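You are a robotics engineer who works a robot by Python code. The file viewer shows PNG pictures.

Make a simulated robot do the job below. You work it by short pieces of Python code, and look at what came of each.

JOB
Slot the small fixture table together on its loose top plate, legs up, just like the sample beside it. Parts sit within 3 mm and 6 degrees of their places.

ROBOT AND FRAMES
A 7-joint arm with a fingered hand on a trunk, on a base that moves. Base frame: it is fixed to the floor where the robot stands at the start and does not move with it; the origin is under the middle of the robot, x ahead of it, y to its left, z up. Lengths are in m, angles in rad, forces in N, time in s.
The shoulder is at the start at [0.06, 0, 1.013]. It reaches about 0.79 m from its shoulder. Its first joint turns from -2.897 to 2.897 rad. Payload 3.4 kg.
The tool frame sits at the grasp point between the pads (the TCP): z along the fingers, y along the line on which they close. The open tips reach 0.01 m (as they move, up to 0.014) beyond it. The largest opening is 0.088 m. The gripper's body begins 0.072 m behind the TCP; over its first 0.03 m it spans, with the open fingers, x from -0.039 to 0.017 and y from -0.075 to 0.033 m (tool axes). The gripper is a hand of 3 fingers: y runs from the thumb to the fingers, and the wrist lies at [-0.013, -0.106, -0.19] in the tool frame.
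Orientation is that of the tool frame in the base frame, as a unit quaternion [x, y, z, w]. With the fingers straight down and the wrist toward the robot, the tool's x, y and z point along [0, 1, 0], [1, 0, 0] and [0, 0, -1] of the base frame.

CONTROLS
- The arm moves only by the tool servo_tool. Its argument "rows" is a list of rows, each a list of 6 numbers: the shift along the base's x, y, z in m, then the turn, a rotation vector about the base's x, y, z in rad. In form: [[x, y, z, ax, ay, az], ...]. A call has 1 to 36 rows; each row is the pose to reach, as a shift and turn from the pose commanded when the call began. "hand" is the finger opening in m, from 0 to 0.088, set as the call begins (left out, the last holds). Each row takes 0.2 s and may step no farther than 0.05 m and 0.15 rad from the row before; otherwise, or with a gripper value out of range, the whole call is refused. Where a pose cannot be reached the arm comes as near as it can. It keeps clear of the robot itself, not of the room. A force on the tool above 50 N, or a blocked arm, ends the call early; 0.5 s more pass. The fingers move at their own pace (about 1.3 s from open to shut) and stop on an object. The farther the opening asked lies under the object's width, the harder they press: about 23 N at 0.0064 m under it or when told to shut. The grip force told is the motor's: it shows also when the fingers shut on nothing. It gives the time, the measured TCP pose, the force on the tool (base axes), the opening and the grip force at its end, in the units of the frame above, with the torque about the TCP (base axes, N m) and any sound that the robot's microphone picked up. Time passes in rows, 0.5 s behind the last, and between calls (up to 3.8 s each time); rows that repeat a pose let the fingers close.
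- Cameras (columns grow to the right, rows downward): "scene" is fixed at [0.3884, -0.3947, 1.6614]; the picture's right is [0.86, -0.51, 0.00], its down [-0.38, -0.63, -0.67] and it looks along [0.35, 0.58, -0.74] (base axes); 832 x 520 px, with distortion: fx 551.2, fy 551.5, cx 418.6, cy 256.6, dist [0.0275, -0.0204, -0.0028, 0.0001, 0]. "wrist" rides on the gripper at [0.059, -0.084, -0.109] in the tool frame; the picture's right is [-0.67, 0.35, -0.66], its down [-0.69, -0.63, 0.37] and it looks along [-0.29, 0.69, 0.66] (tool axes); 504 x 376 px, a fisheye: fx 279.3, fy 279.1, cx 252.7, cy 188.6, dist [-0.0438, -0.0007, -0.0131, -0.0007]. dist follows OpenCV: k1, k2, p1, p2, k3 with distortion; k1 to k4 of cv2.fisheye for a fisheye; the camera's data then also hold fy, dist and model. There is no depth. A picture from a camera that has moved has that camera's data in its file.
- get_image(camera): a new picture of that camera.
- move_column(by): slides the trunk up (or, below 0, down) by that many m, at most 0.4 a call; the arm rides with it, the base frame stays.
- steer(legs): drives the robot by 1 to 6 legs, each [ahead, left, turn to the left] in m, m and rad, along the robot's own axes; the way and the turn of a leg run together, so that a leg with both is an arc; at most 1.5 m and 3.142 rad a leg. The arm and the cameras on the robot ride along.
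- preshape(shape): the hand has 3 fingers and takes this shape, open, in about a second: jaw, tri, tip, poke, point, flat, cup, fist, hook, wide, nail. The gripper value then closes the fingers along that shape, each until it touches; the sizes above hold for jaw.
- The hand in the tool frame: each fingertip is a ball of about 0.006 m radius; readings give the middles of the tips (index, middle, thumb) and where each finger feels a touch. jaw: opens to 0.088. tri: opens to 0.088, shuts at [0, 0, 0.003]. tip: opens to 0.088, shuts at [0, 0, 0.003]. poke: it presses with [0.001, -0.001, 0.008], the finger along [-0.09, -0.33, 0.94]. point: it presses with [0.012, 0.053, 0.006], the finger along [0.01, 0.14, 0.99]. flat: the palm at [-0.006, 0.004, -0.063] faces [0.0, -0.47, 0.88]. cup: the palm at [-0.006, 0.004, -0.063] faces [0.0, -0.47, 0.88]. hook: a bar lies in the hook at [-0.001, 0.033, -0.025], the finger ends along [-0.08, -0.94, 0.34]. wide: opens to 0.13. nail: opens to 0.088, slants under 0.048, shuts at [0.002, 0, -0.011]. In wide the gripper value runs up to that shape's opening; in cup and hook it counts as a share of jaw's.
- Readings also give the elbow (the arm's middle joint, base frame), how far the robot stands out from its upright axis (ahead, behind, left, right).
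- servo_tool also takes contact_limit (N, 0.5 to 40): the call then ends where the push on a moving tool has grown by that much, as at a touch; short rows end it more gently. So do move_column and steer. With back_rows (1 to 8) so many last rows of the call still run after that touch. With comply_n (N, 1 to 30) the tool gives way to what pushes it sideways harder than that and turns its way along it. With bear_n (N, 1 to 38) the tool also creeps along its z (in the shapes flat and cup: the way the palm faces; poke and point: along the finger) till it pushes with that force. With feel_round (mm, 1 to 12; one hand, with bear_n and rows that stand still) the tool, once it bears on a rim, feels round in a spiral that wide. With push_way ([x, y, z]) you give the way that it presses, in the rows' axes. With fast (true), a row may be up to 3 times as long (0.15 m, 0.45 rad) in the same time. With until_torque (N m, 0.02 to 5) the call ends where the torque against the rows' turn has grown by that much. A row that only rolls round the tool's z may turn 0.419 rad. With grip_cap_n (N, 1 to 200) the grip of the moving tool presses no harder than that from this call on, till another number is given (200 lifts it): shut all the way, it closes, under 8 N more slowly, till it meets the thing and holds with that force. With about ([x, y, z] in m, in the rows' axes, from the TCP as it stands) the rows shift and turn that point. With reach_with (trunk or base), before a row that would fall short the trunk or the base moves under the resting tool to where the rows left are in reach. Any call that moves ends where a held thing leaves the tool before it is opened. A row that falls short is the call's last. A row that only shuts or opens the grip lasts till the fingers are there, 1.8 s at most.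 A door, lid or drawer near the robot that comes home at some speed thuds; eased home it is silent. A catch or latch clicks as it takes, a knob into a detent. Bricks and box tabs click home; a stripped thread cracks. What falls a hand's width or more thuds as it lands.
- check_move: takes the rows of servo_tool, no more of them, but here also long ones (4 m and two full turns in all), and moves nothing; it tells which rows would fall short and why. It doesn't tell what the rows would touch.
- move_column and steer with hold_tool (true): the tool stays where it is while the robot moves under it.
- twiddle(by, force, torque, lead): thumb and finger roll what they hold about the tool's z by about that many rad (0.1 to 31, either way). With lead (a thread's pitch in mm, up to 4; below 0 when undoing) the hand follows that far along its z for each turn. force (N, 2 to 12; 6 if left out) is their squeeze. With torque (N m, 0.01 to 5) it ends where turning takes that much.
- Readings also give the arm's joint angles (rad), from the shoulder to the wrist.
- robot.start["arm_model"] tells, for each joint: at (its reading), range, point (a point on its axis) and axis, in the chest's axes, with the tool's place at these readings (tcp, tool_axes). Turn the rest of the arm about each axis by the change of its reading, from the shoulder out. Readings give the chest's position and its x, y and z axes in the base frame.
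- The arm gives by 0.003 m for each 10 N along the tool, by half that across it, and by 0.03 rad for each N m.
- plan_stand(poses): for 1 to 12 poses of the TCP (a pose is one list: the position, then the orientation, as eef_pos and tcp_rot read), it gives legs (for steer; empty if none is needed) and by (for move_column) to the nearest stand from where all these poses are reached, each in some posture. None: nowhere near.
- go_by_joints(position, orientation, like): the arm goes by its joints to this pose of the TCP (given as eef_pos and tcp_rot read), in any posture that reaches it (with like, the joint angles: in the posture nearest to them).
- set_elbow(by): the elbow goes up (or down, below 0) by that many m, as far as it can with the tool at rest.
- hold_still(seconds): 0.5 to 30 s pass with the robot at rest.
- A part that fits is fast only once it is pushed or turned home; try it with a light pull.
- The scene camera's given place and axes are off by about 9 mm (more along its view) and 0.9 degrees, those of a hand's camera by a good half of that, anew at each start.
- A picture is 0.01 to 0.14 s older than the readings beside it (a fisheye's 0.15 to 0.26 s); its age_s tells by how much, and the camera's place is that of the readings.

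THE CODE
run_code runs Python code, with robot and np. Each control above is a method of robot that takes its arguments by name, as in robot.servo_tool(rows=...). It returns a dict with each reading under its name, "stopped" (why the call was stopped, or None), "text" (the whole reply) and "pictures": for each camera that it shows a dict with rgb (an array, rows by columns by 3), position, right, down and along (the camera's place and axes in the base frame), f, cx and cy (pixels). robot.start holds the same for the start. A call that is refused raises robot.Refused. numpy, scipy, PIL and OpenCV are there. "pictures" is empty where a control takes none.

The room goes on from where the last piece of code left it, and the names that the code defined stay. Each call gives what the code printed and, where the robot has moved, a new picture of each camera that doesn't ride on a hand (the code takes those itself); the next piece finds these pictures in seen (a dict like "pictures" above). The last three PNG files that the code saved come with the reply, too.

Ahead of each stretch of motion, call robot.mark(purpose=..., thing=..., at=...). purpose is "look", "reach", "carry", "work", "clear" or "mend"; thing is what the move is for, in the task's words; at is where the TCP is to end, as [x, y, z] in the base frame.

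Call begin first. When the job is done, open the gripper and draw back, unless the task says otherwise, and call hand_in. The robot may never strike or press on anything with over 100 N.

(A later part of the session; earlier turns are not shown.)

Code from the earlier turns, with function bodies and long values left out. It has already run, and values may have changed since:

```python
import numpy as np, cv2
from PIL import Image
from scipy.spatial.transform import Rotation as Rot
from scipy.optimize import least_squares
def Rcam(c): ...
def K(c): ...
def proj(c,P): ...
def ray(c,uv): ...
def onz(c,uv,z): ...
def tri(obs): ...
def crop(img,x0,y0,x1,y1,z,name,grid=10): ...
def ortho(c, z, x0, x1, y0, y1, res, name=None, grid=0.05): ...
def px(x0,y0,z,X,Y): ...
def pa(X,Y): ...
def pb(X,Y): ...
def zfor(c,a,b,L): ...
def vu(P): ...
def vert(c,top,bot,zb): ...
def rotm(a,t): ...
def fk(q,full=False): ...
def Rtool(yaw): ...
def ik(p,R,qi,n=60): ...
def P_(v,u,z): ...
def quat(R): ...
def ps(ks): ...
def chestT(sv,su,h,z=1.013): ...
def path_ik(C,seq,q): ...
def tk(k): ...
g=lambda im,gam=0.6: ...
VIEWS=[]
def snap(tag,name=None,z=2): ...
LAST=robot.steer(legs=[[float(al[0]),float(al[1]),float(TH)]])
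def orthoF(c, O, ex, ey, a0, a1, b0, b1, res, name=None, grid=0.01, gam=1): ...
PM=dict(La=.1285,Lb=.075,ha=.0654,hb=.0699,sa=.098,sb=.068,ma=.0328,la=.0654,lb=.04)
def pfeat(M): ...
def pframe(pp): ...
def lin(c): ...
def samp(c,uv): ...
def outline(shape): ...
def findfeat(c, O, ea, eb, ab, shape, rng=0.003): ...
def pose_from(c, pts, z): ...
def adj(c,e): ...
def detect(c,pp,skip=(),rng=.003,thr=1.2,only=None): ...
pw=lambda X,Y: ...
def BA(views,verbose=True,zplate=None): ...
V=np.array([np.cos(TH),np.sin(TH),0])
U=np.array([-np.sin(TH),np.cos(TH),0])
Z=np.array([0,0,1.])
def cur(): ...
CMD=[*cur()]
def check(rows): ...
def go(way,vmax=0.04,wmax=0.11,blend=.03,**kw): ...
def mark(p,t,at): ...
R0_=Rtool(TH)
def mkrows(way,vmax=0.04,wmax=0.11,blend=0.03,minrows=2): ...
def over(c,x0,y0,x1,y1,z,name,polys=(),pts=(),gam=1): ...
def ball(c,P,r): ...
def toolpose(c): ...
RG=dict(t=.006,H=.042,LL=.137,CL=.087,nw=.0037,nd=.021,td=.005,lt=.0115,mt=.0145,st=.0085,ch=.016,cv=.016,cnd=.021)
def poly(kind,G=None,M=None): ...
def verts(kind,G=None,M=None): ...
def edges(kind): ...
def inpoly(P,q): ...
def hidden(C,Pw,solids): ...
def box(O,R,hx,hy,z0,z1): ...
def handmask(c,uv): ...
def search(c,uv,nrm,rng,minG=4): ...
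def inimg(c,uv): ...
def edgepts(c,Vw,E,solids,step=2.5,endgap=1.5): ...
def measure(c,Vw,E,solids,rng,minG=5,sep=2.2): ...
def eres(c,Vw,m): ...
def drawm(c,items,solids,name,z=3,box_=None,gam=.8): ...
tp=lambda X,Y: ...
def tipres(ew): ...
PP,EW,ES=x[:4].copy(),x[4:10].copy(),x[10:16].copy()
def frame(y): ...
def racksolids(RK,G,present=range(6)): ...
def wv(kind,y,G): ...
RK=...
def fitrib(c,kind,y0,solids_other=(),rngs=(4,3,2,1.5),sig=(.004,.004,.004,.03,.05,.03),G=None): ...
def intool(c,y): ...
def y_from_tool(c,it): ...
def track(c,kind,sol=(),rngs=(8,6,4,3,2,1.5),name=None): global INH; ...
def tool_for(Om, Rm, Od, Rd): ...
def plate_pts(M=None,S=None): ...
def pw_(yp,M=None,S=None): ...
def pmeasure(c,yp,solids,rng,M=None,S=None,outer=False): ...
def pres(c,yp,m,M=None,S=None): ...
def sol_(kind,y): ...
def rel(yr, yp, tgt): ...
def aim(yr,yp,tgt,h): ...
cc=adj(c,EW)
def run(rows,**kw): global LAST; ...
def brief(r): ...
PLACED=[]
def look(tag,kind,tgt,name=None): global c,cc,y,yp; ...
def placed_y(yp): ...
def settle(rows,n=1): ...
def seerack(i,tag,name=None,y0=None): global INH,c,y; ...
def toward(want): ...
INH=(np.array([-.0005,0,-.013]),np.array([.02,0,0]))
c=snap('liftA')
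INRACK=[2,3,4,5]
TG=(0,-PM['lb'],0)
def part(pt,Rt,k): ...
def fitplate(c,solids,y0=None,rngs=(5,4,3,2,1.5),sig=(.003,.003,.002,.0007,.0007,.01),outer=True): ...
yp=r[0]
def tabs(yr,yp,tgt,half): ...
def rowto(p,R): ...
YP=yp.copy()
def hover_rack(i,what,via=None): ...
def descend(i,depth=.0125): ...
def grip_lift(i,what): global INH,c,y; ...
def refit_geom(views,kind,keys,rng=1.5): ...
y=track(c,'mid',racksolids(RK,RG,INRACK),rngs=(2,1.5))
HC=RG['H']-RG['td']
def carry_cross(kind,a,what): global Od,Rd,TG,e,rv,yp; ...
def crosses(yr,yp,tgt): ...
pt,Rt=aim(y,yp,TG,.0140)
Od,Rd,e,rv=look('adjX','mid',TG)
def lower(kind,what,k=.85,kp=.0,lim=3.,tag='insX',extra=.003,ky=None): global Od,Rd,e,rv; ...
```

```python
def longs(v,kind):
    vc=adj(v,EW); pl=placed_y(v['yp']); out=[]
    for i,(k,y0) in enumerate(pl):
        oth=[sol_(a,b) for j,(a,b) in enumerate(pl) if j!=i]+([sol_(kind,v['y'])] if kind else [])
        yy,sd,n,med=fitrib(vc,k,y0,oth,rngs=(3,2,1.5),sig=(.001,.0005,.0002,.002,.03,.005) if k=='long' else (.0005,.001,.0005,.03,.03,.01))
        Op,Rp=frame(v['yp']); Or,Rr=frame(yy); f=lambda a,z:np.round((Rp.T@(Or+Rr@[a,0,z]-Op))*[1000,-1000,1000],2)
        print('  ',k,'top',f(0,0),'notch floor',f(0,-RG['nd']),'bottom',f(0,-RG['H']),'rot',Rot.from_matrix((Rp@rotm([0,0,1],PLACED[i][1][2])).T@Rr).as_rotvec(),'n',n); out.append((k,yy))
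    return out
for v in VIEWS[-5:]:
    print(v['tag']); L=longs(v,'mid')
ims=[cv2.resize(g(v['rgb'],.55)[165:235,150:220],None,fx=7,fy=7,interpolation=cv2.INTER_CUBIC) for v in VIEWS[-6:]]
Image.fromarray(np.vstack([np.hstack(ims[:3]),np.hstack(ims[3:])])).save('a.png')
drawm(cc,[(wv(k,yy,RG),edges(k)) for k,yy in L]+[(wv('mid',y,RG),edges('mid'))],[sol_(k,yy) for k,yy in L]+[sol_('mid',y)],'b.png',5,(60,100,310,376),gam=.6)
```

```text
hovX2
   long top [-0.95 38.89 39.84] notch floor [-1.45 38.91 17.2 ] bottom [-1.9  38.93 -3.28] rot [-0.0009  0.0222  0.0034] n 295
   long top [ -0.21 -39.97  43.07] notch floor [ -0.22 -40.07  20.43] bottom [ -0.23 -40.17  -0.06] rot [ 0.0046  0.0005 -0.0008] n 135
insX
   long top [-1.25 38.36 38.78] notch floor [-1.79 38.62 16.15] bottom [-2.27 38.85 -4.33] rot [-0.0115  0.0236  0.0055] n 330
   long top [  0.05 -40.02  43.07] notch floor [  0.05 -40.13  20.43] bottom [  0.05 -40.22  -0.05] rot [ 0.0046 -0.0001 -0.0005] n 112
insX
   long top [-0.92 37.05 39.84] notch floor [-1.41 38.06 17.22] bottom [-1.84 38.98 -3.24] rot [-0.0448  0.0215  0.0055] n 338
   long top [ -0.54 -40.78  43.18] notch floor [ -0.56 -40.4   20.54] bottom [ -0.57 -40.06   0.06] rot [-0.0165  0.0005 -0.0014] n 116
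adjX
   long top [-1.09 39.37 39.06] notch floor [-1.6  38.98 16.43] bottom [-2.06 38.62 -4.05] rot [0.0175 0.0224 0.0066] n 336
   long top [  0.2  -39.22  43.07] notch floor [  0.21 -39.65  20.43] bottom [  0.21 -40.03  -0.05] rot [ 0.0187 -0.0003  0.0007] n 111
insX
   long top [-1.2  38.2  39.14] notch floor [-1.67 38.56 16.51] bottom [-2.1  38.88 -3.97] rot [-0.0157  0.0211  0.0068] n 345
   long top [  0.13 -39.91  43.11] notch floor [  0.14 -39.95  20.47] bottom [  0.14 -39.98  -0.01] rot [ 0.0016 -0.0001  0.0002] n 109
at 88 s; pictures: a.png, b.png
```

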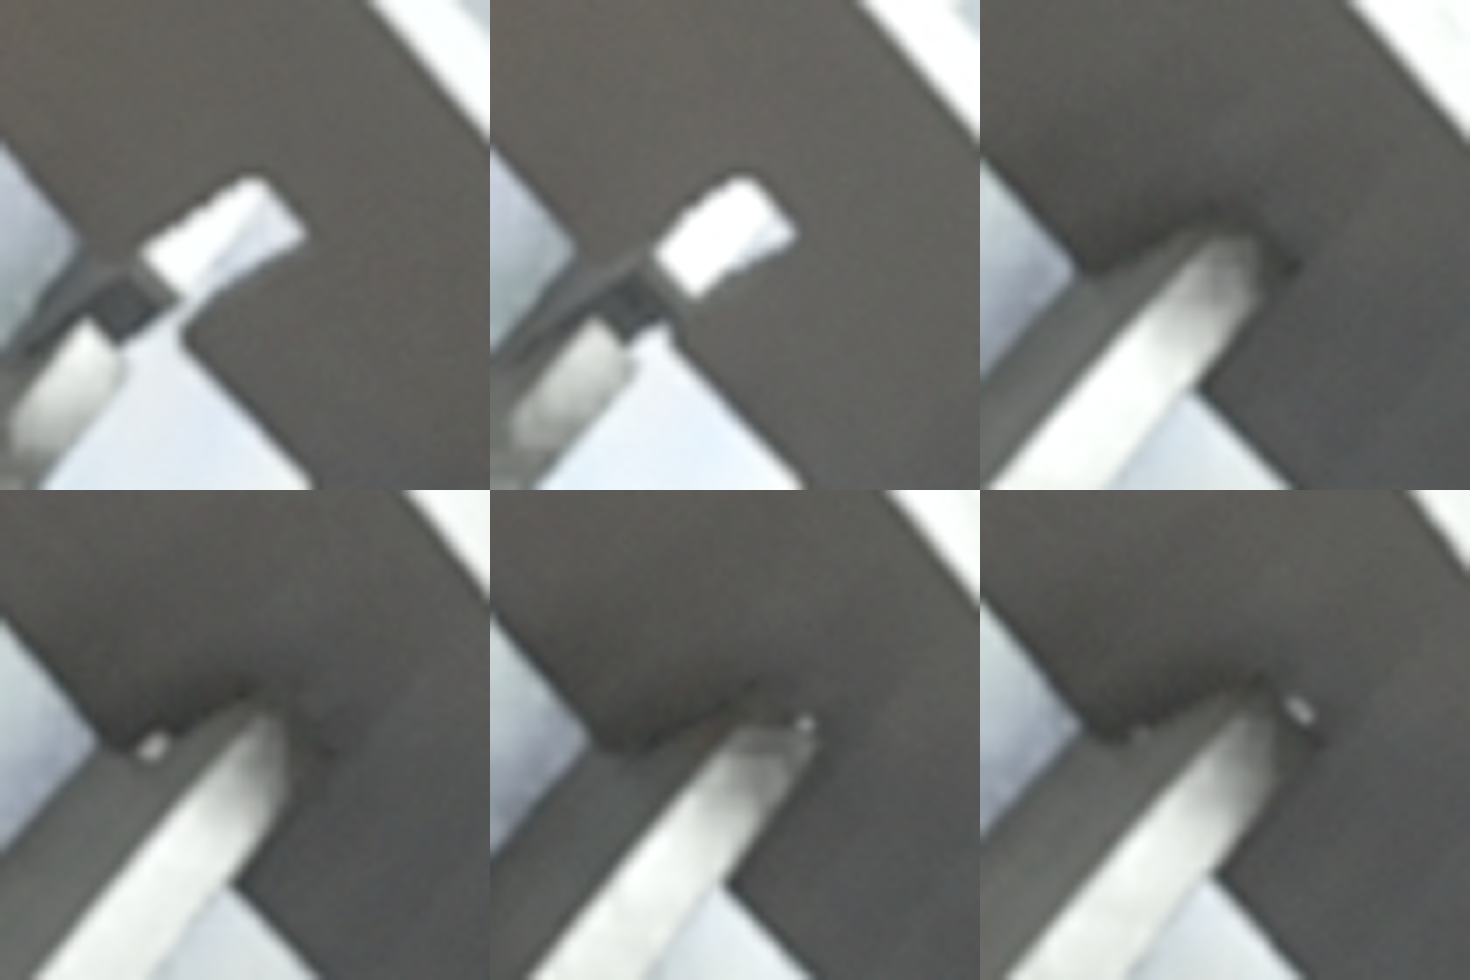

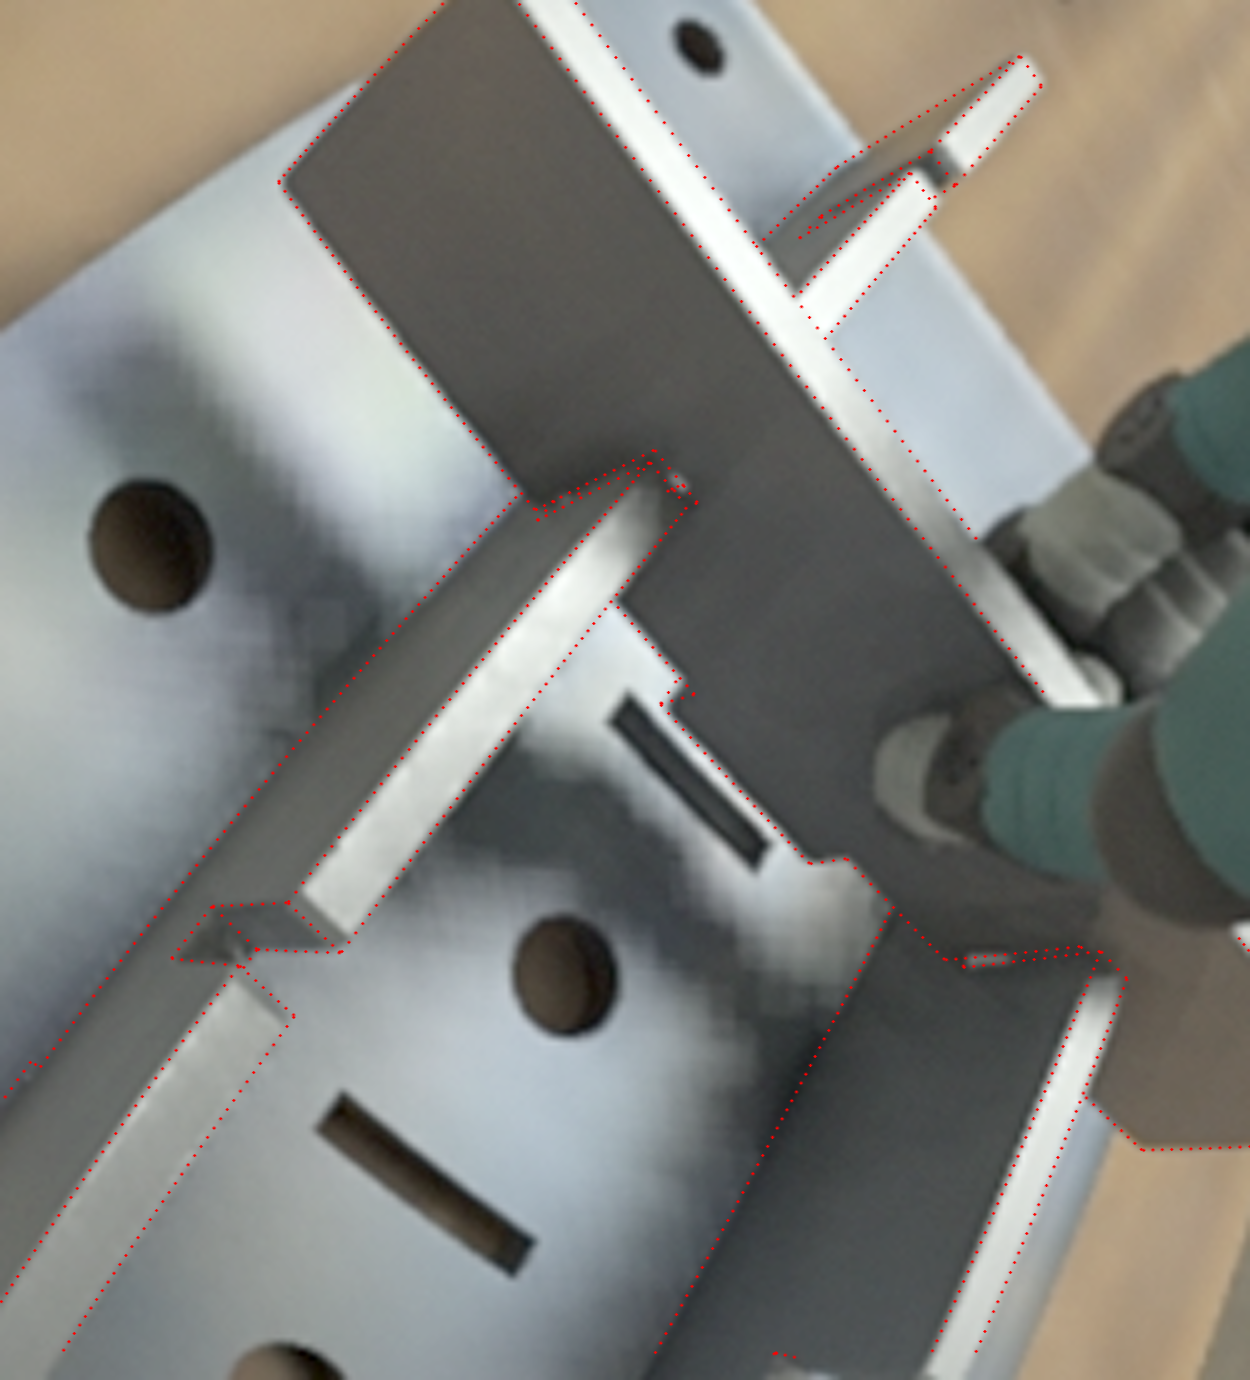

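```python
def longs(v,kind,tgt,verbose=True):
    vc=adj(v,EW); pl=placed_y(v['yp']); out=[]; Op,Rp=frame(v['yp'])
    for i in(0,1):
        oth=[sol_(a,b) for j,(a,b) in enumerate(pl) if j!=i]+([sol_(kind,v['y'])] if kind else []); x=np.zeros(4); E=edges('long')
        def mk(x):
            yy=pl[i][1].copy(); yy[0]+=x[0]+x[1]*RG['H']; yy[4]+=x[1]; yy[5]+=x[2]; G=dict(RG); G['t']+=x[3]; return yy,G
        for rng in(3,2,1.5):
            yy,G=mk(x); m=measure(vc,wv('long',yy,G),E,oth+[(poly('long'),G['t'],*frame(yy))],rng)
            s=least_squares(lambda x:np.r_[eres(vc,wv('long',*mk(x)),m)/.3,x/[.0005,.03,.003,.0005]],x,x_scale=.001,loss='cauchy'); x=s.x
        yy,G=mk(x); Or,Rr=frame(yy); fl=-(Rp.T@(Or+Rr@[tgt[0],0,-RG['nd']]-Op))[1]; tp_=-(Rp.T@(Or+Rr@[tgt[0],0,0]-Op))[1]; sg=1 if i==0 else -1
        Oc,Rc=frame(v['y']); cb=Rp.T@(Oc+Rc@[sg*PM['lb'],0,-RG['H']]-Op); ct=Rp.T@(Oc+Rc@[sg*PM['lb'],0,-RG['cnd']]-Op)
        print('  long',sg,'floor v %.2f top v %.2f t %.2f | cross notch bottom v %.2f (diff %.2f) z %.1f | notch top v %.2f du %.2f'%(fl*1e3,tp_*1e3,G['t']*1e3,-cb[1]*1e3,(-cb[1]-fl)*1e3,cb[2]*1e3,-ct[1]*1e3,(ct[0]-tgt[0])*1e3)); out.append(fl)
    return out
for v in VIEWS[-6:]:
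    print(v['tag']); longs(v,'mid',TG)
```

```text
hovX
  long 1 floor v 39.43 top v 39.38 t 5.66 | cross notch bottom v 39.97 (diff 0.55) z 47.9 | notch top v 39.12 du -0.66
  long -1 floor v -39.97 top v -39.98 t 5.64 | cross notch bottom v -39.16 (diff 0.81) z 44.8 | notch top v -40.02 du 2.87
hovX2
  long 1 floor v 39.44 top v 39.43 t 5.63 | cross notch bottom v 41.30 (diff 1.86) z 46.5 | notch top v 41.22 du -0.09
  long -1 floor v -39.97 top v -39.96 t 5.62 | cross notch bottom v -37.98 (diff 2.00) z 46.2 | notch top v -38.06 du -0.03
insX
  long 1 floor v 39.42 top v 39.24 t 5.64 | cross notch bottom v 39.68 (diff 0.26) z 20.8 | notch top v 39.12 du 0.69
  long -1 floor v -40.07 top v -39.99 t 5.89 | cross notch bottom v -39.55 (diff 0.52) z 18.8 | notch top v -40.11 du -1.04
insX
  long 1 floor v 39.61 top v 38.74 t 4.01 | cross notch bottom v 39.00 (diff -0.61) z 19.8 | notch top v 37.48 du -0.56
  long -1 floor v -40.50 top v -40.89 t 5.96 | cross notch bottom v -40.08 (diff 0.41) z 14.3 | notch top v -41.60 du -0.58
adjX
  long 1 floor v 40.08 top v 40.58 t 5.62 | cross notch bottom v 40.15 (diff 0.07) z 20.1 | notch top v 40.69 du -0.33
  long -1 floor v -39.56 top v -39.14 t 5.93 | cross notch bottom v -39.08 (diff 0.48) z 22.0 | notch top v -38.54 du 1.42
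insX
  long 1 floor v 39.56 top v 39.30 t 5.62 | cross notch bottom v 39.87 (diff 0.31) z 20.5 | notch top v 39.07 du 0.16
  long -1 floor v -39.94 top v -39.90 t 5.99 | cross notch bottom v -39.35 (diff 0.59) z 17.6 | notch top v -40.15 du -0.43
at 88 s; pictures: none, as the robot has not moved
```

```python
Od,Rd,e,rv=rel(y,yp,TG); w=Rd@np.array([0,.02,-.004]); Or,Rr=frame(y); B=Or+Rr@[0,0,-RG['H']]
d=-V*.0007+np.cross(w,CMD[0]-B)*[1,1,0]-U*.0002+Z*.0018
run([[0,0,.0012,0,0,0]]+[[*d,*w]]*3)
Od,Rd,e,rv=look('adjX2','mid',TG); crosses(y,yp,TG); longs(c,'mid',TG)
```

```text
tab err mm (along, across, height) [ 0.5   0.2  12.34] rot (roll,pitch,yaw) [ 0.0114 -0.0363  0.0075]
t 88.8 stop:  | vuz [ 0.676  -0.2162  0.9086] cmd [ 0.6743 -0.2165  0.909 ] F [-0.6 -1.1 -3.2] mean T [-0.   -0.01 -0.02] open 0.0001 grip 23.0 q [2.539, -0.881, 1.712, 1.911, 0.421, 0.707, 0.635]
  * touch: [[0.004, 0.003, 0.0026], [-0.008, 0.001, 0.0021], [0.0001, -0.003, 0.0029]]
adjX2 rib [ 0.6759 -0.2159  0.9218 -0.0104  0.0119 -1.5667] | in tool [ -0.4073   0.4004 -12.8047] [ 0.0312 -0.1075 -0.0566] n 319 med 0.12
  plate [ 0.6746 -0.1831  0.8579 -0.0002 -0.0008 -0.0001] tool-cmd [-674.2  183.7 -857.8]
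  tab err mm (along, across, height) [ 0.56 -0.01 14.18] rot (roll,pitch,yaw) [0.0012 0.015  0.0041]
   crossing 1 [ 0.65  0.14 20.26]
   crossing -1 [ 0.66 -0.18 21.45]
  long 1 floor v 40.13 top v 40.48 t 5.63 | cross notch bottom v 40.29 (diff 0.16) z 20.3 | notch top v 40.62 du 0.12
  long -1 floor v -40.03 top v -40.06 t 5.96 | cross notch bottom v -38.98 (diff 1.05) z 21.4 | notch top v -38.65 du -0.21
at 89 s; pictures: scene
```

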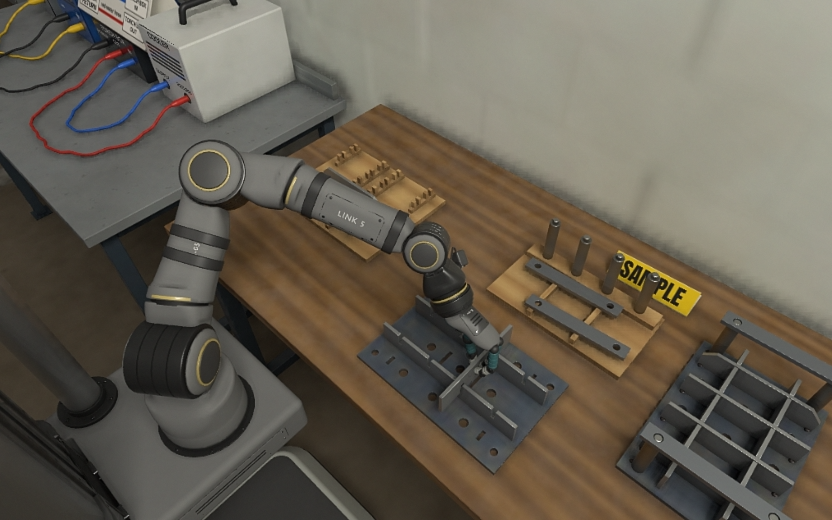

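```python
v=[k for k in VIEWS if k['tag']=='hovX2'][0]; vc=adj(v,EW); O,R=frame(v['yp'])
def marks(o,a0,b1,res,As=(),Bs=()):
    for a in As: x=int(round((a-a0)/res)); o[::6,x]=(255,0,0)
    for b in Bs: x=int(round((b1-b)/res)); o[x,::6]=(255,0,0)
    return o
ims=[]
for k,zz in((v,RG['H']),(c,RG['H'])):
    kc=adj(k,EW); O,R=frame(k['yp'])
    for b in(PM['lb'],-PM['lb']):
        o=orthoF(kc,O+Z*zz,-R[:,0],-R[:,1],-.06,.145,b-.012,b+.012,.00014,gam=.7); ims.append(marks(o,-.06,b+.012,.00014,[s*a+t*RG['nw'] for s in(1,-1) for a in(PM['ma'],PM['sa']) for t in(1,-1) if s*a>-.05]+[RG['LL']],[b-.003,b+.003]))
n=min(i.shape[0] for i in ims); Image.fromarray(np.vstack([i[:n] for i in ims])).save('a.png')
v2=[k for k in VIEWS if k['tag']=='rel2'][0]; kc=adj(v2,EW); O,R=frame(v2['yp']); ims=[]
for b in(PM['lb'],-PM['lb']):
    o=orthoF(kc,O-R[:,1]*(b-.003),-R[:,0],Z,-.145,.06,-.003,.05,.00014,gam=.7); ims.append(marks(o,-.145,.05,.00014,[s*a+t*RG['nw'] for s in(1,-1) for a in(PM['ma'],PM['sa']) for t in(1,-1) if s*a<.05]+[-RG['LL']],[0,RG['H'],RG['H']-RG['nd']]))
Image.fromarray(np.vstack(ims)).save('b.png')
```

```text
at 89 s; pictures: a.png, b.png
```

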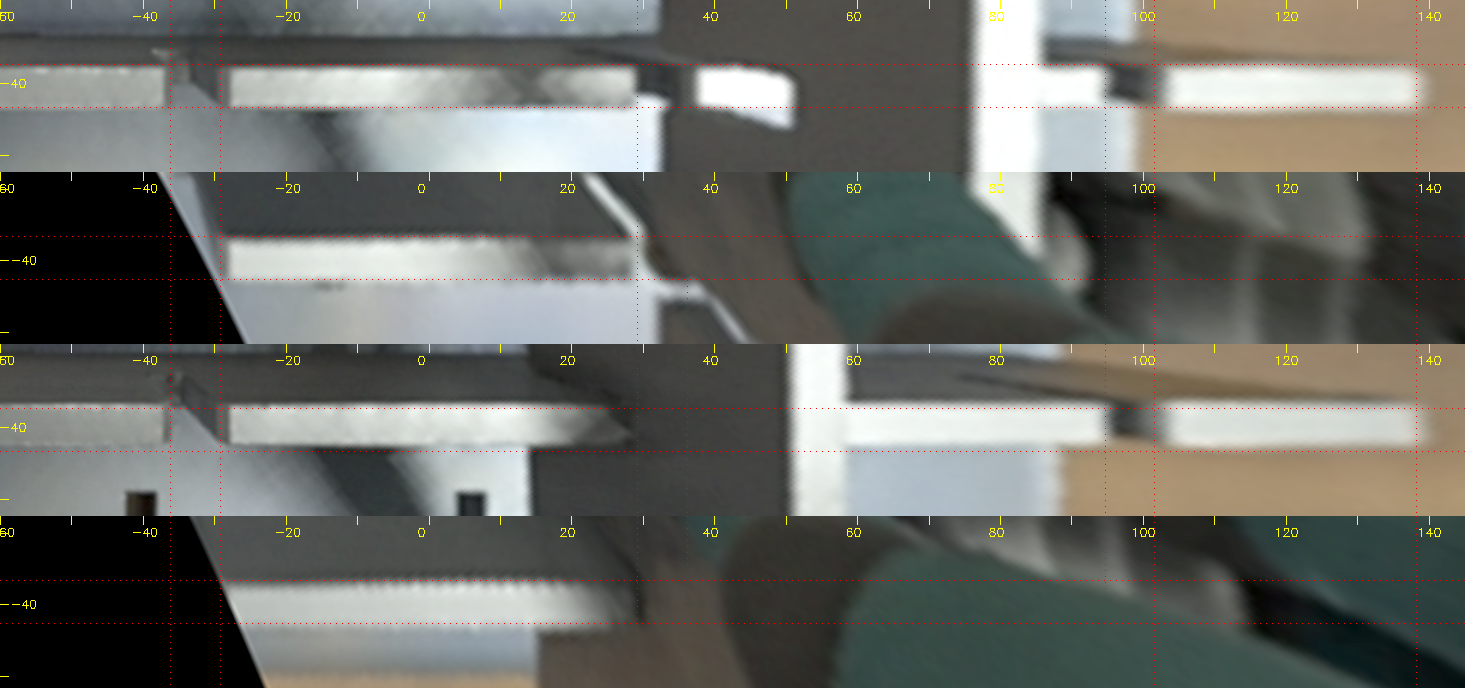

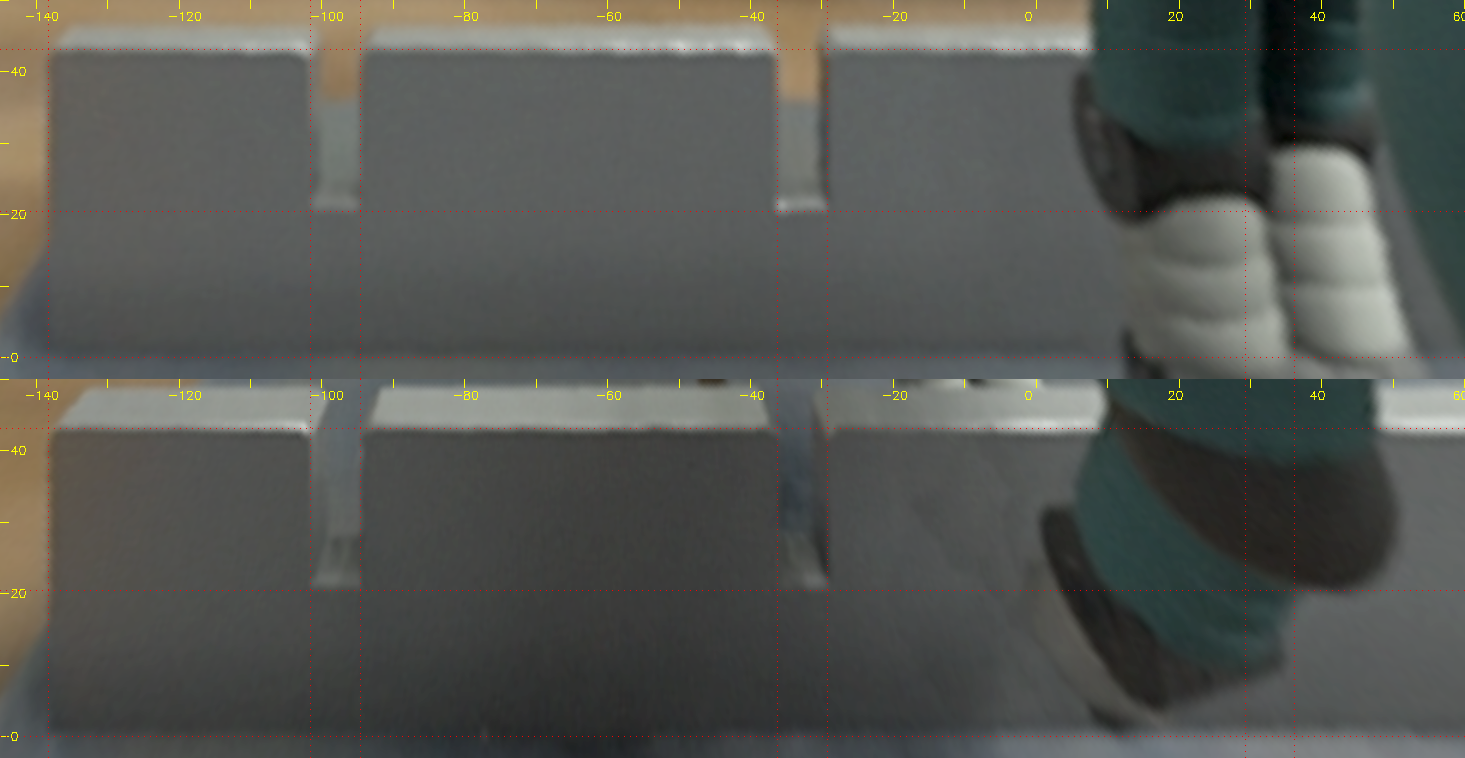

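```python
Od,Rd,e,rv=rel(y,yp,TG); Or,Rr=frame(y); N=Or+Rr@[-PM['lb'],0,-RG['H']]
def pose_about(w,P,d): return [*(np.cross(w,CMD[0]-P)+d),*w]
w=Rd@np.array([0,.035,0])
run([pose_about(w*.4,N,-V*.0005-U*.0003),pose_about(w*.8,N,-V*.001-U*.0005)]+[pose_about(w,N,-V*.0014-U*.0005)]*3)
Od,Rd,e,rv=look('adjX3','mid',TG); crosses(y,yp,TG); longs(c,'mid',TG)
```

```text
tab err mm (along, across, height) [ 0.56 -0.01 14.18] rot (roll,pitch,yaw) [0.0012 0.015  0.0041]
t 89.9 stop:  | vuz [ 0.6757 -0.2175  0.9093] cmd [ 0.674  -0.217   0.9076] F [ 0.9  0.  -3.9] mean T [-0.01 -0.02  0.02] open 0.0001 grip 22.7 q [2.555, -0.901, 1.723, 1.887, 0.408, 0.735, 0.635]
  * touch: [[0.0052, 0.0032, 0.0029], [-0.008, 0.0018, 0.0032], [0.0003, -0.002, 0.0037]]
adjX3 rib [ 0.6749 -0.2168  0.9221 -0.0281  0.0307 -1.5687] | in tool [ -0.3887   0.4096 -12.729 ] [ 0.0339 -0.1206 -0.0594] n 307 med 0.10
  plate [ 0.6735 -0.1831  0.8595 -0.0005 -0.0006  0.0009] tool-cmd [-674.2  183.3 -857.7]
  tab err mm (along, across, height) [-0.49 -0.88 12.81] rot (roll,pitch,yaw) [0.0022 0.038  0.0009]
   crossing 1 [-0.27 -0.86 17.97]
   crossing -1 [-0.21 -0.93 20.98]
  long 1 floor v 39.90 top v 40.01 t 5.62 | cross notch bottom v 39.37 (diff -0.54) z 18.0 | notch top v 40.21 du -0.91
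  long -1 floor v -40.11 top v -39.96 t 6.09 | cross notch bottom v -39.85 (diff 0.26) z 21.0 | notch top v -39.01 du -0.98
at 90 s; pictures: scene
```

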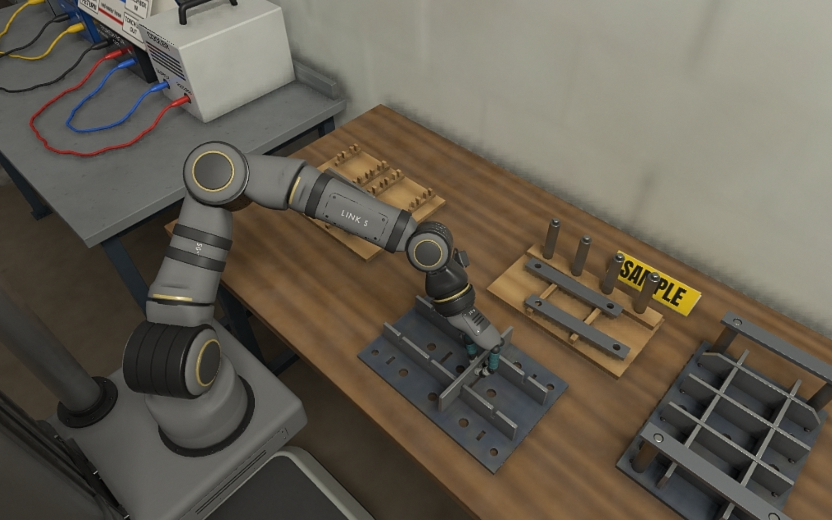

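```python
Od,Rd,e,rv=rel(y,yp,TG); Or,Rr=frame(y); B=Or+Rr@[0,0,-RG['H']]; w=Rd@np.array([0,-.025,0])
zs=[.0005,.001,.002,.003,.0045,.006,.008,.010,.012,.014,.016,.018,.020,.022]
run([pose_about(w*min(1,z/.005),B,U*.0005*min(1,z/.002)+V*.0004*min(1,z/.004)-Z*z) for z in zs],contact_limit=4.5)
Od,Rd,e,rv=look('insX5','mid',TG,'a.png'); crosses(y,yp,TG); longs(c,'mid',TG)
```

```text
tab err mm (along, across, height) [-0.49 -0.88 12.81] rot (roll,pitch,yaw) [0.0022 0.038  0.0009]
t 93.0 stop:  | vuz [ 0.6748 -0.2157  0.8878] cmd [ 0.6737 -0.2165  0.8856] F [ 0.1 -0.7  0.4]  T [ 0.01  0.01 -0.01] open 0.0001 grip 23.4 q [2.566, -0.913, 1.763, 1.927, 0.445, 0.661, 0.644]
  * touch: [[0.0048, 0.0036, 0.0026], [-0.0078, 0.0018, 0.0028], [0.0003, -0.0033, 0.0024]]
insX5 rib [ 0.6756 -0.2176  0.8997  0.0019  0.0158 -1.5818] | in tool [ -0.2456   0.7067 -12.2534] [ 0.0452 -0.1217 -0.0708] n 219 med 0.14
  plate [ 0.6756 -0.1839  0.8567 -0.0011 -0.0014 -0.0013] tool-cmd [-675.   183.1 -854.8]
  tab err mm (along, across, height) [-0.41 -0.41 -6.78] rot (roll,pitch,yaw) [ 0.0123  0.0103 -0.0097]
   crossing 1 [-0.35 -0.87 -0.52]
   crossing -1 [-0.34 -0.11  0.3 ]
  long 1 floor v 39.68 top v 39.63 t 5.70 | cross notch bottom v 39.29 (diff -0.39) z -0.5 | notch top v 39.51 du -1.15
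  long -1 floor v -39.91 top v -39.83 t 6.18 | cross notch bottom v -39.98 (diff -0.07) z 0.3 | notch top v -39.75 du -0.38
at 93 s; pictures: scene, a.png
```

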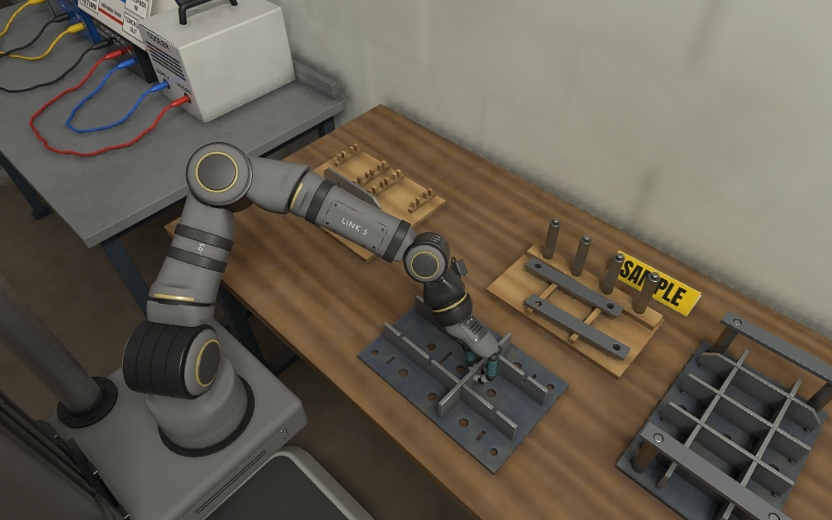

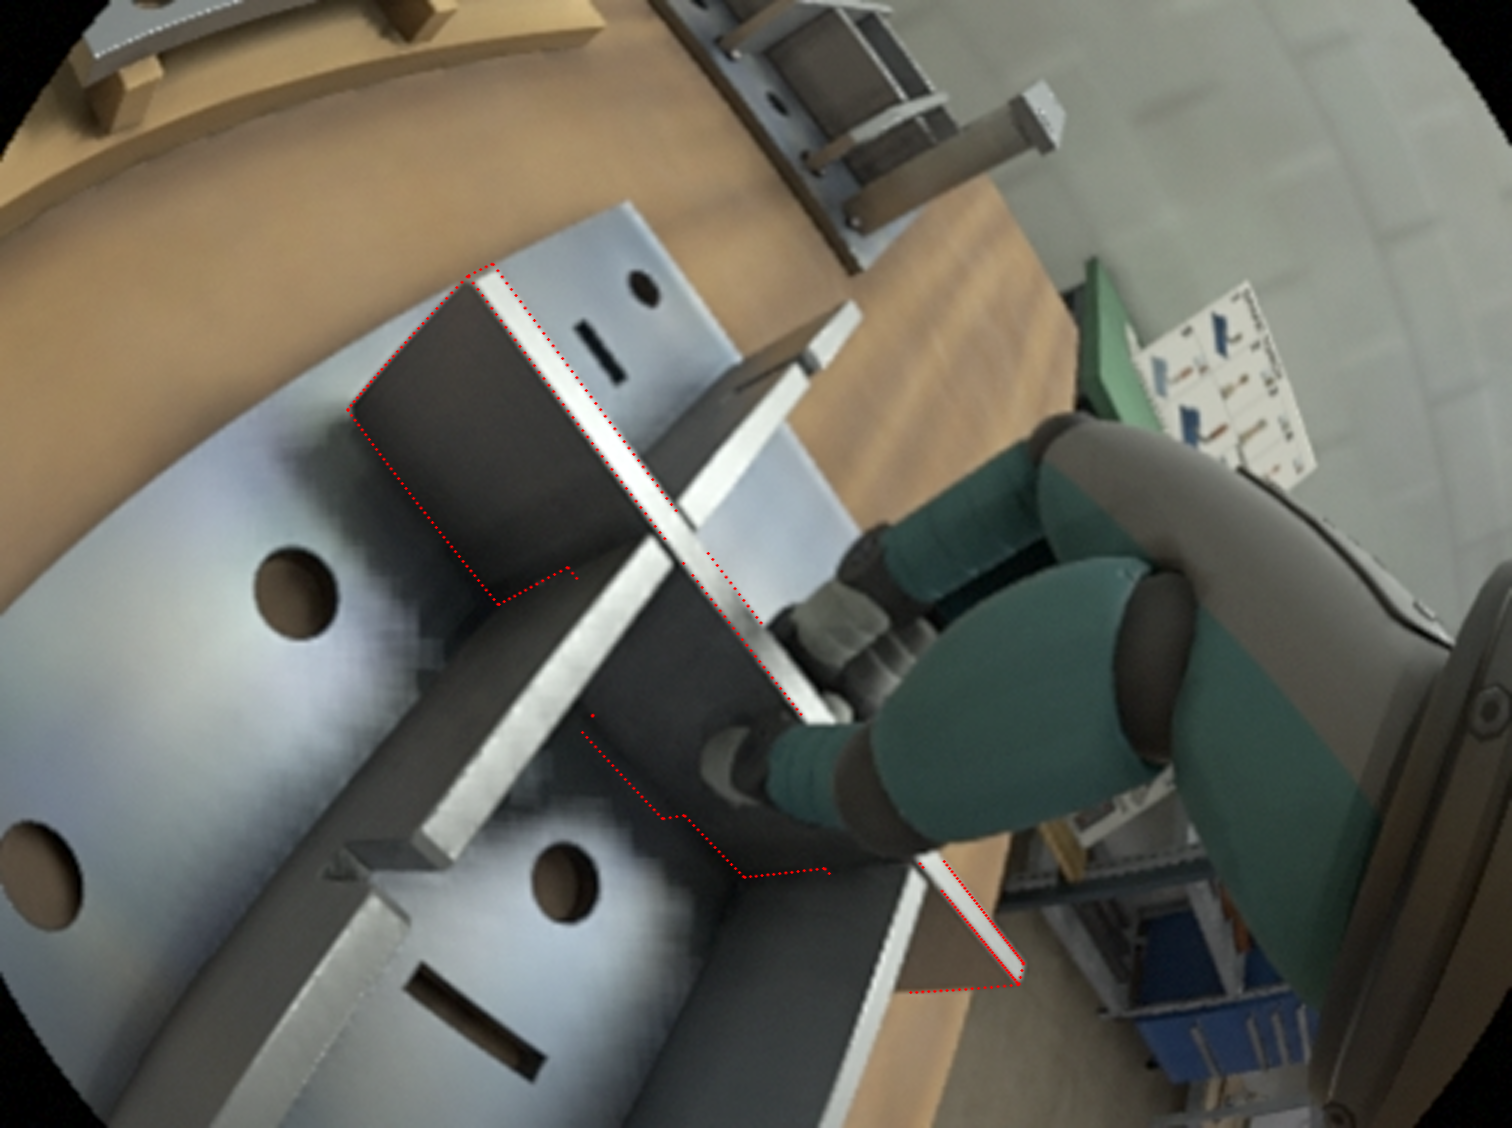

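```python
mark('clear','first square cross rib',CMD[0]+Z*.05)
run([[0]*6],hand=0.012)
Od,Rd,e,rv=look('relX','mid',TG); crosses(y,yp,TG)
PLACED.append(('mid',TG))
def hover_rack(i,what,via=None):
    hv=P_(RK[i,0]-.001,0.2643,0.933); mark('reach',what,hv-Z*.03); p0=CMD[0].copy()
    rows=settle(mkrows([(p0+Z*.065,CMD[1]),(hv+Z*.032-U*.04-V*.01,R0_),(hv,R0_)],vmax=.04,wmax=.14,blend=.028),2); r=check(rows)
    if 'every row' in r['text']:
        run(rows,hand=0.012); seerack(i,'hov%d'%i,'a.png')
hover_rack(3,'first chamfered end rib')
```

```text
t 95.0 stop:  | vuz [ 0.6747 -0.2152  0.8877] cmd [ 0.6737 -0.2165  0.8856] F [-0.3 -0.6 -0.3] mean T [ 0.02 -0.01  0.02] open 0.0099 grip 0.0 q [2.564, -0.913, 1.763, 1.929, 0.443, 0.663, 0.644]
relX rib [ 0.6758 -0.2175  0.9003  0.0048  0.015  -1.5788] | in tool [  0.0723   1.1337 -12.8755] [ 0.0454 -0.1251 -0.0681] n 251 med 0.12
  plate [ 0.6755 -0.1839  0.8578 -0.0006 -0.0013 -0.0007] tool-cmd [-675.1  183.6 -855.9]
  tab err mm (along, across, height) [ 0.06 -0.18 -7.26] rot (roll,pitch,yaw) [ 0.0132  0.0078 -0.0073]
   crossing 1 [ 0.11 -0.56 -0.9 ]
   crossing -1 [ 0.12  0.02 -0.28]
check: every row is in reach | fingertips at the last pose, as now bent (base frame): [[0.749, 0.483, 0.93], [0.753, 0.469, 0.929], [0.726, 0.471, 0.93]]
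t 99.7 stop:  | vuz [0.8369 0.2626 0.9325] cmd [0.8366 0.2643 0.933 ] F [0.  0.1 0.1] mean T [0.   0.   0.01] open 0.0098 grip 0.1 q [1.967, -0.658, 2.128, 1.62, 0.527, 0.553, 0.093]
hov3 [ 0.8369  0.2634  0.9165  0.0064 -0.0071  0.0037] in tool [ 0.6665 -1.0616 16.2094] [-0.0038 -0.0087  0.0053] n 230 med 0.14
at 100 s; pictures: scene, a.png
```

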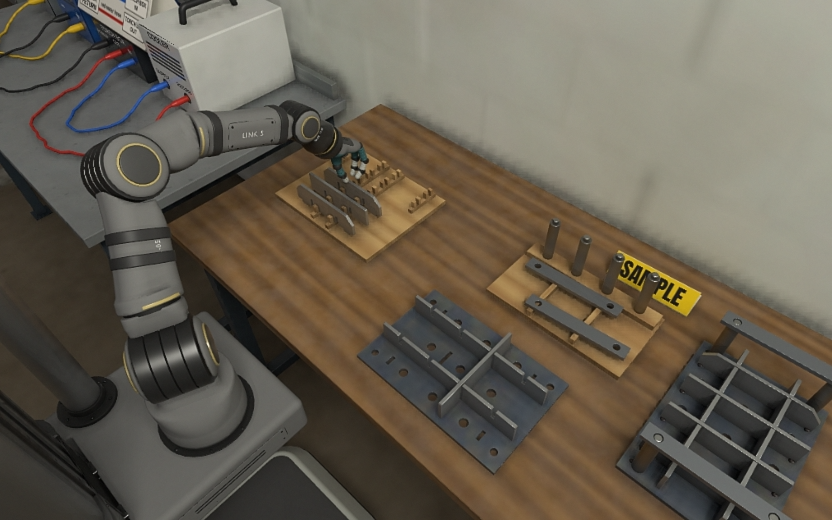

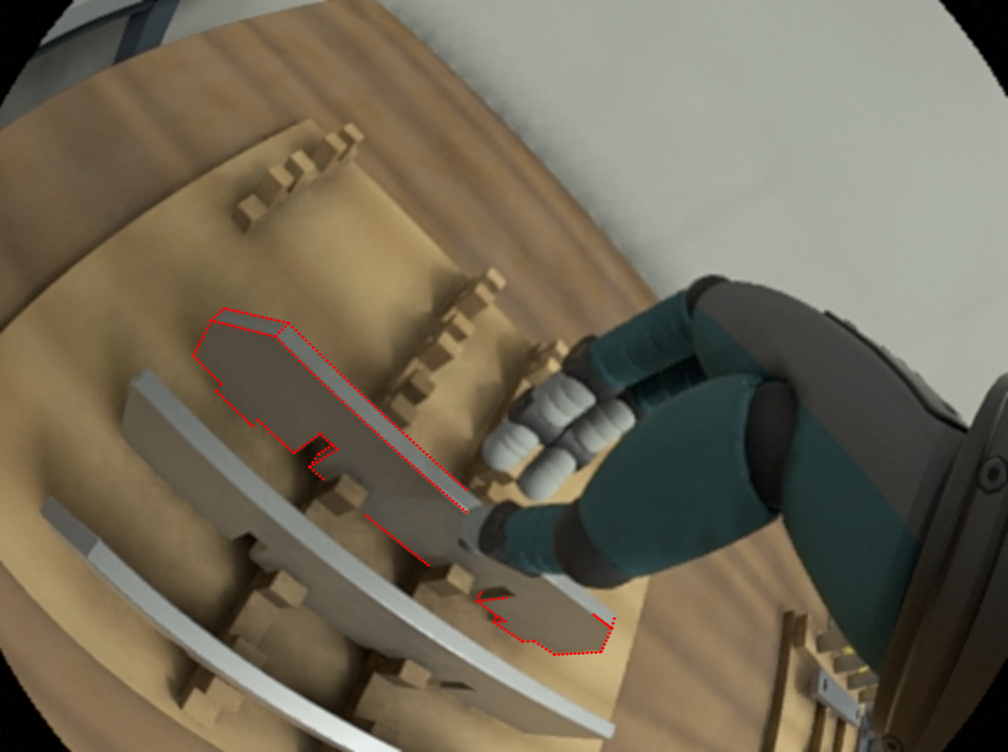

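```python
def descend(i,depth=.0125):
    d1=toward([-.0002,0,-depth]); d2=P_(y[0]-.0005,y[1]+.0003,y[2]-depth)-CMD[0]; d=(d1+d2)/2; dl=d*[1,1,0]
    run(settle(mkrows([(CMD[0]+dl+Z*d[2]*.35,CMD[1]),(CMD[0]+d,CMD[1])],vmax=.005,blend=.004),2),contact_limit=4)
    seerack(i,'at%d'%i)
    return LAST['stopped'] is None and abs(INH[0][0])<.003 and abs(INH[0][1])<.002 and -.016<INH[0][2]<-.009
if descend(3): grip_lift(3,'first chamfered end rib')
```

```text
t 101.9 stop:  | vuz [0.8384 0.2634 0.9052] cmd [0.836  0.2644 0.9041] F [ 0.1 -0.2 -0.2] mean T [ 0.01 -0.03  0.  ] open 0.0098 grip 0.1 q [1.995, -0.696, 2.178, 1.648, 0.567, 0.485, 0.073]
at3 [ 0.835   0.2647  0.9164  0.0046 -0.0072  0.0026] in tool [  0.6964  -1.1613 -11.6482] [-0.0038 -0.0088  0.0051] n 236 med 0.16
t 102.9 stop:  | vuz [0.8363 0.2637 0.9043] cmd [0.835  0.2652 0.9041] F [-0.2 -0.8  0.8]  T [ 0.01 -0.03  0.01] open 0.0 grip 23.2 q [1.993, -0.695, 2.176, 1.653, 0.567, 0.482, 0.073]
  * touch: [[0.0058, 0.0026, 0.0039], [-0.0089, 0.0026, 0.0043], [-0.0004, -0.0023, 0.0023]]
t 104.9 stop:  | vuz [0.8365 0.265  0.9296] cmd [0.835  0.2652 0.9301] F [-0.9 -0.2 -3.2]  T [-0.03  0.01 -0.03] open 0.0 grip 23.0 q [1.958, -0.665, 2.122, 1.625, 0.538, 0.55, 0.093]
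  * touch: [[0.0062, 0.0026, 0.0022], [-0.0117, 0.0035, 0.0031], [-0.0004, -0.003, 0.0026]]
lift3 rib [ 0.8363  0.2647  0.9414 -0.0093  0.0117 -0.02  ] | in tool [  0.441   -0.1865 -11.8308] [ 0.0153  0.006  -0.0176] n 331 med 0.16
at 105 s; pictures: scene, a.png
```

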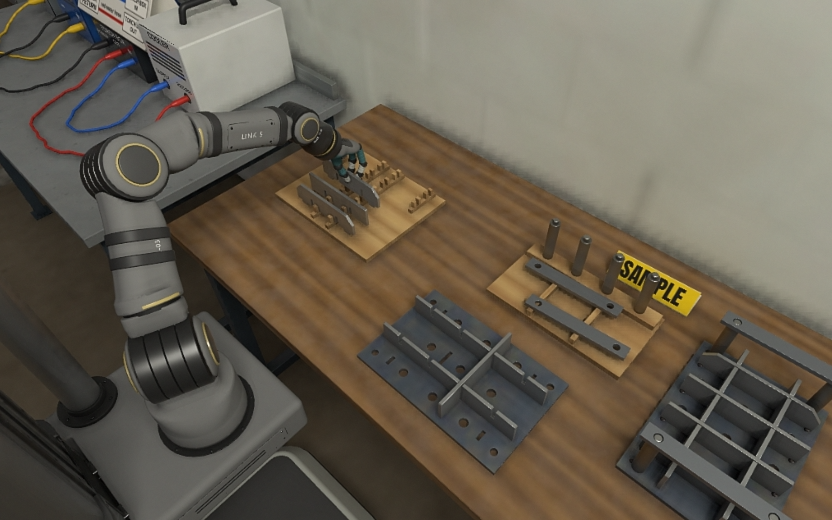

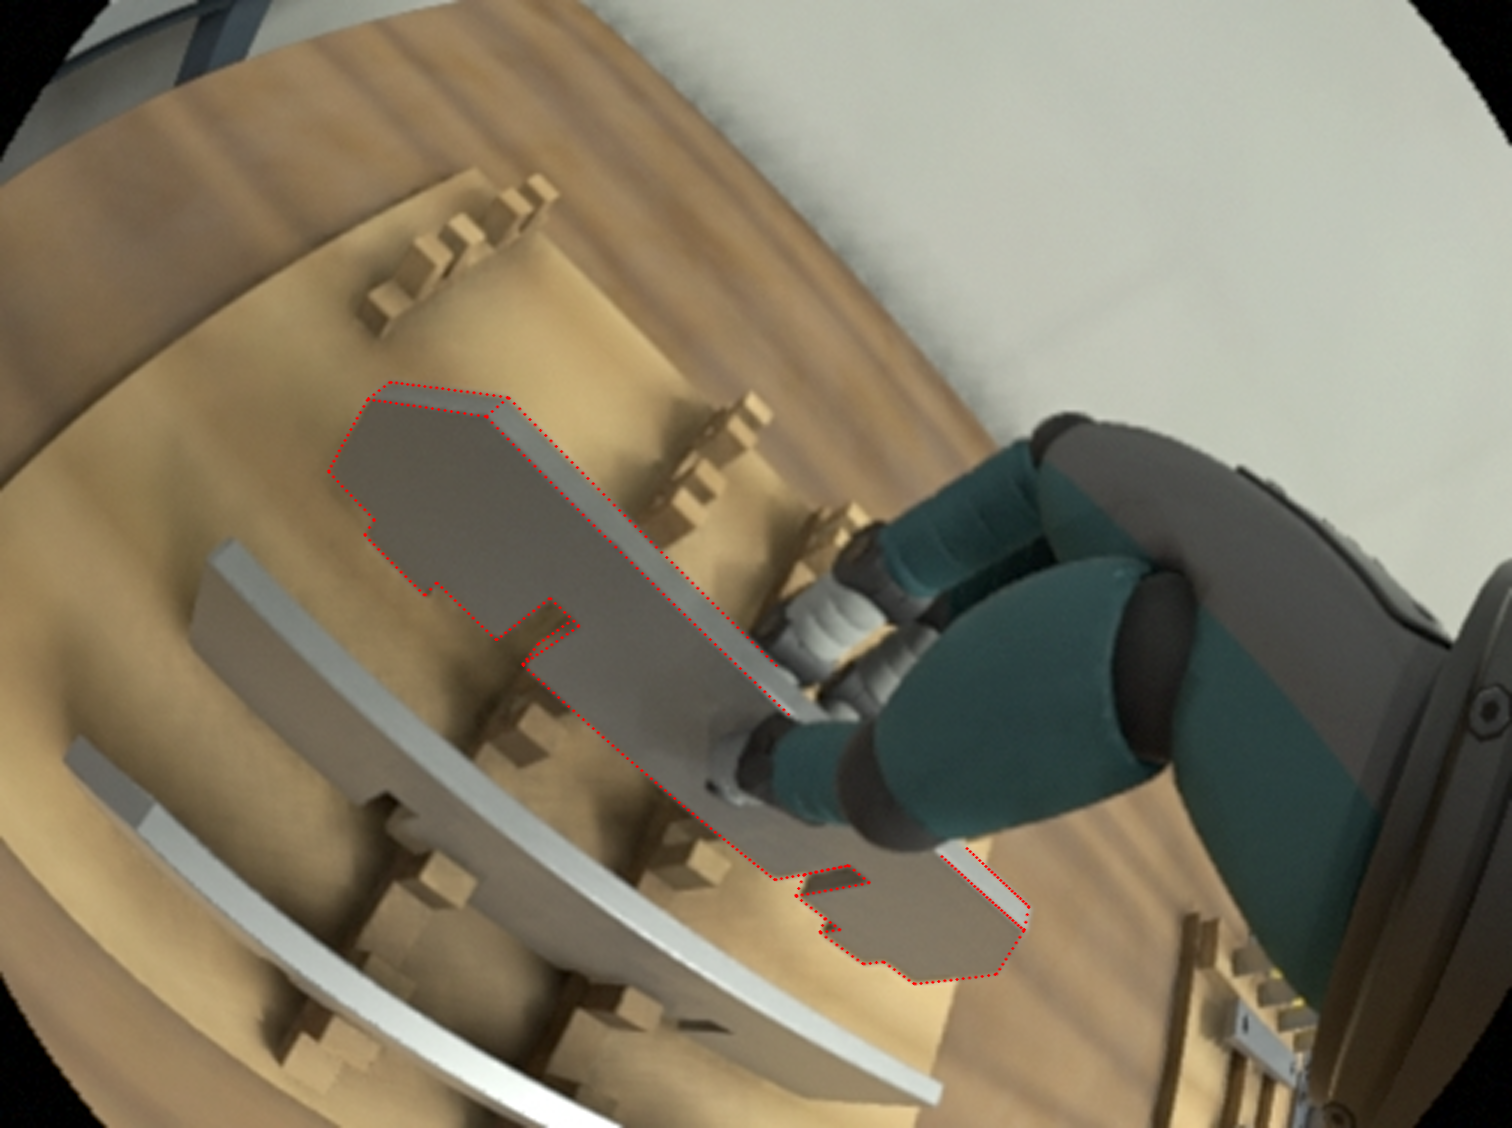

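```python
G=refit_geom([c],'end',['ch','cv','st']); RG.update({k:G[k] for k in('ch','cv','st')})
y=track(c,'end',racksolids(RK,RG,INRACK),rngs=(2,1.5))
def carry_cross(kind,a,what):
    global TG,yp,Od,Rd,e,rv
    TG=(a-.0003,-.0003,-np.pi/2); yp=YP.copy(); pt,Rt=aim(y,yp,TG,HC+.005); mark('carry',what,pt); p0=CMD[0].copy()
    up=p0.copy(); up[2]=.985; pre=pt+U*.03+V*.01; pre[2]=.978
    rows=settle(mkrows([(up,CMD[1]),(pre,Rt),(pt+Z*.015,Rt),(pt,Rt)],vmax=.03,wmax=.1,blend=.025),3); print(len(rows)); r=check(rows)
    if 'every row' in r['text']:
        run(rows); Od,Rd,e,rv=look('hovX',kind,TG,'a.png'); crosses(y,yp,TG); longs(c,kind,TG)
carry_cross('end',-PM['sa'],'first chamfered end rib')
```

```text
{'ch': 17.75, 'cv': 17.81, 'st': 8.7} [(array([ 0.0003,  0.0001, -0.0115]), array([ 0.0177,  0.0063, -0.0177]))]
lift3 rib [ 0.8366  0.2646  0.9411 -0.0096  0.0141 -0.0201] | in tool [  0.294    0.0761 -11.5117] [ 0.0177  0.0063 -0.0177] n 334 med 0.16
  tab err mm (along, across, height) [161.16 545.84  32.47] rot (roll,pitch,yaw) [0.0048 0.0192 1.5521]
27
check: every row is in reach | fingertips at the last pose, as now bent (base frame): [[0.733, -0.097, 0.936], [0.716, -0.102, 0.935], [0.723, -0.087, 0.936]]
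t 111.2 stop:  | vuz [ 0.6768 -0.2807  0.9391] cmd [ 0.6746 -0.28    0.9392] F [ 0.2 -0.2 -3.6] mean T [0.   0.01 0.  ] open 0.0 grip 23.2 q [2.789, -0.744, 1.796, 1.789, 0.415, 0.656, 0.583]
  * touch: [[0.0052, 0.0029, 0.0034], [-0.0118, 0.0022, 0.0033], [-0.0021, -0.0023, 0.0023]]
hovX rib [ 0.6755 -0.2813  0.9528 -0.011   0.0158 -1.6093] | in tool [  0.1084   0.2644 -11.33  ] [ 0.0187  0.0312 -0.0563] n 315 med 0.16
  plate [ 0.6753 -0.1843  0.8603 -0.0001 -0.001  -0.0012] tool-cmd [-674.1  183.1 -858. ]
  tab err mm (along, across, height) [-0.14  1.58 42.68] rot (roll,pitch,yaw) [ 0.0031  0.0179 -0.0373]
   crossing 1 [-0.06  0.08 48.64]
   crossing -1 [ 0.01  3.03 50.06]
  long 1 floor v 39.80 top v 39.79 t 5.70 | cross notch bottom v 39.28 (diff -0.52) z 48.6 | notch top v 39.67 du -0.00
  long -1 floor v -39.70 top v -39.69 t 5.67 | cross notch bottom v -39.93 (diff -0.23) z 50.1 | notch top v -39.54 du 2.95
at 111 s; pictures: scene, a.png
```

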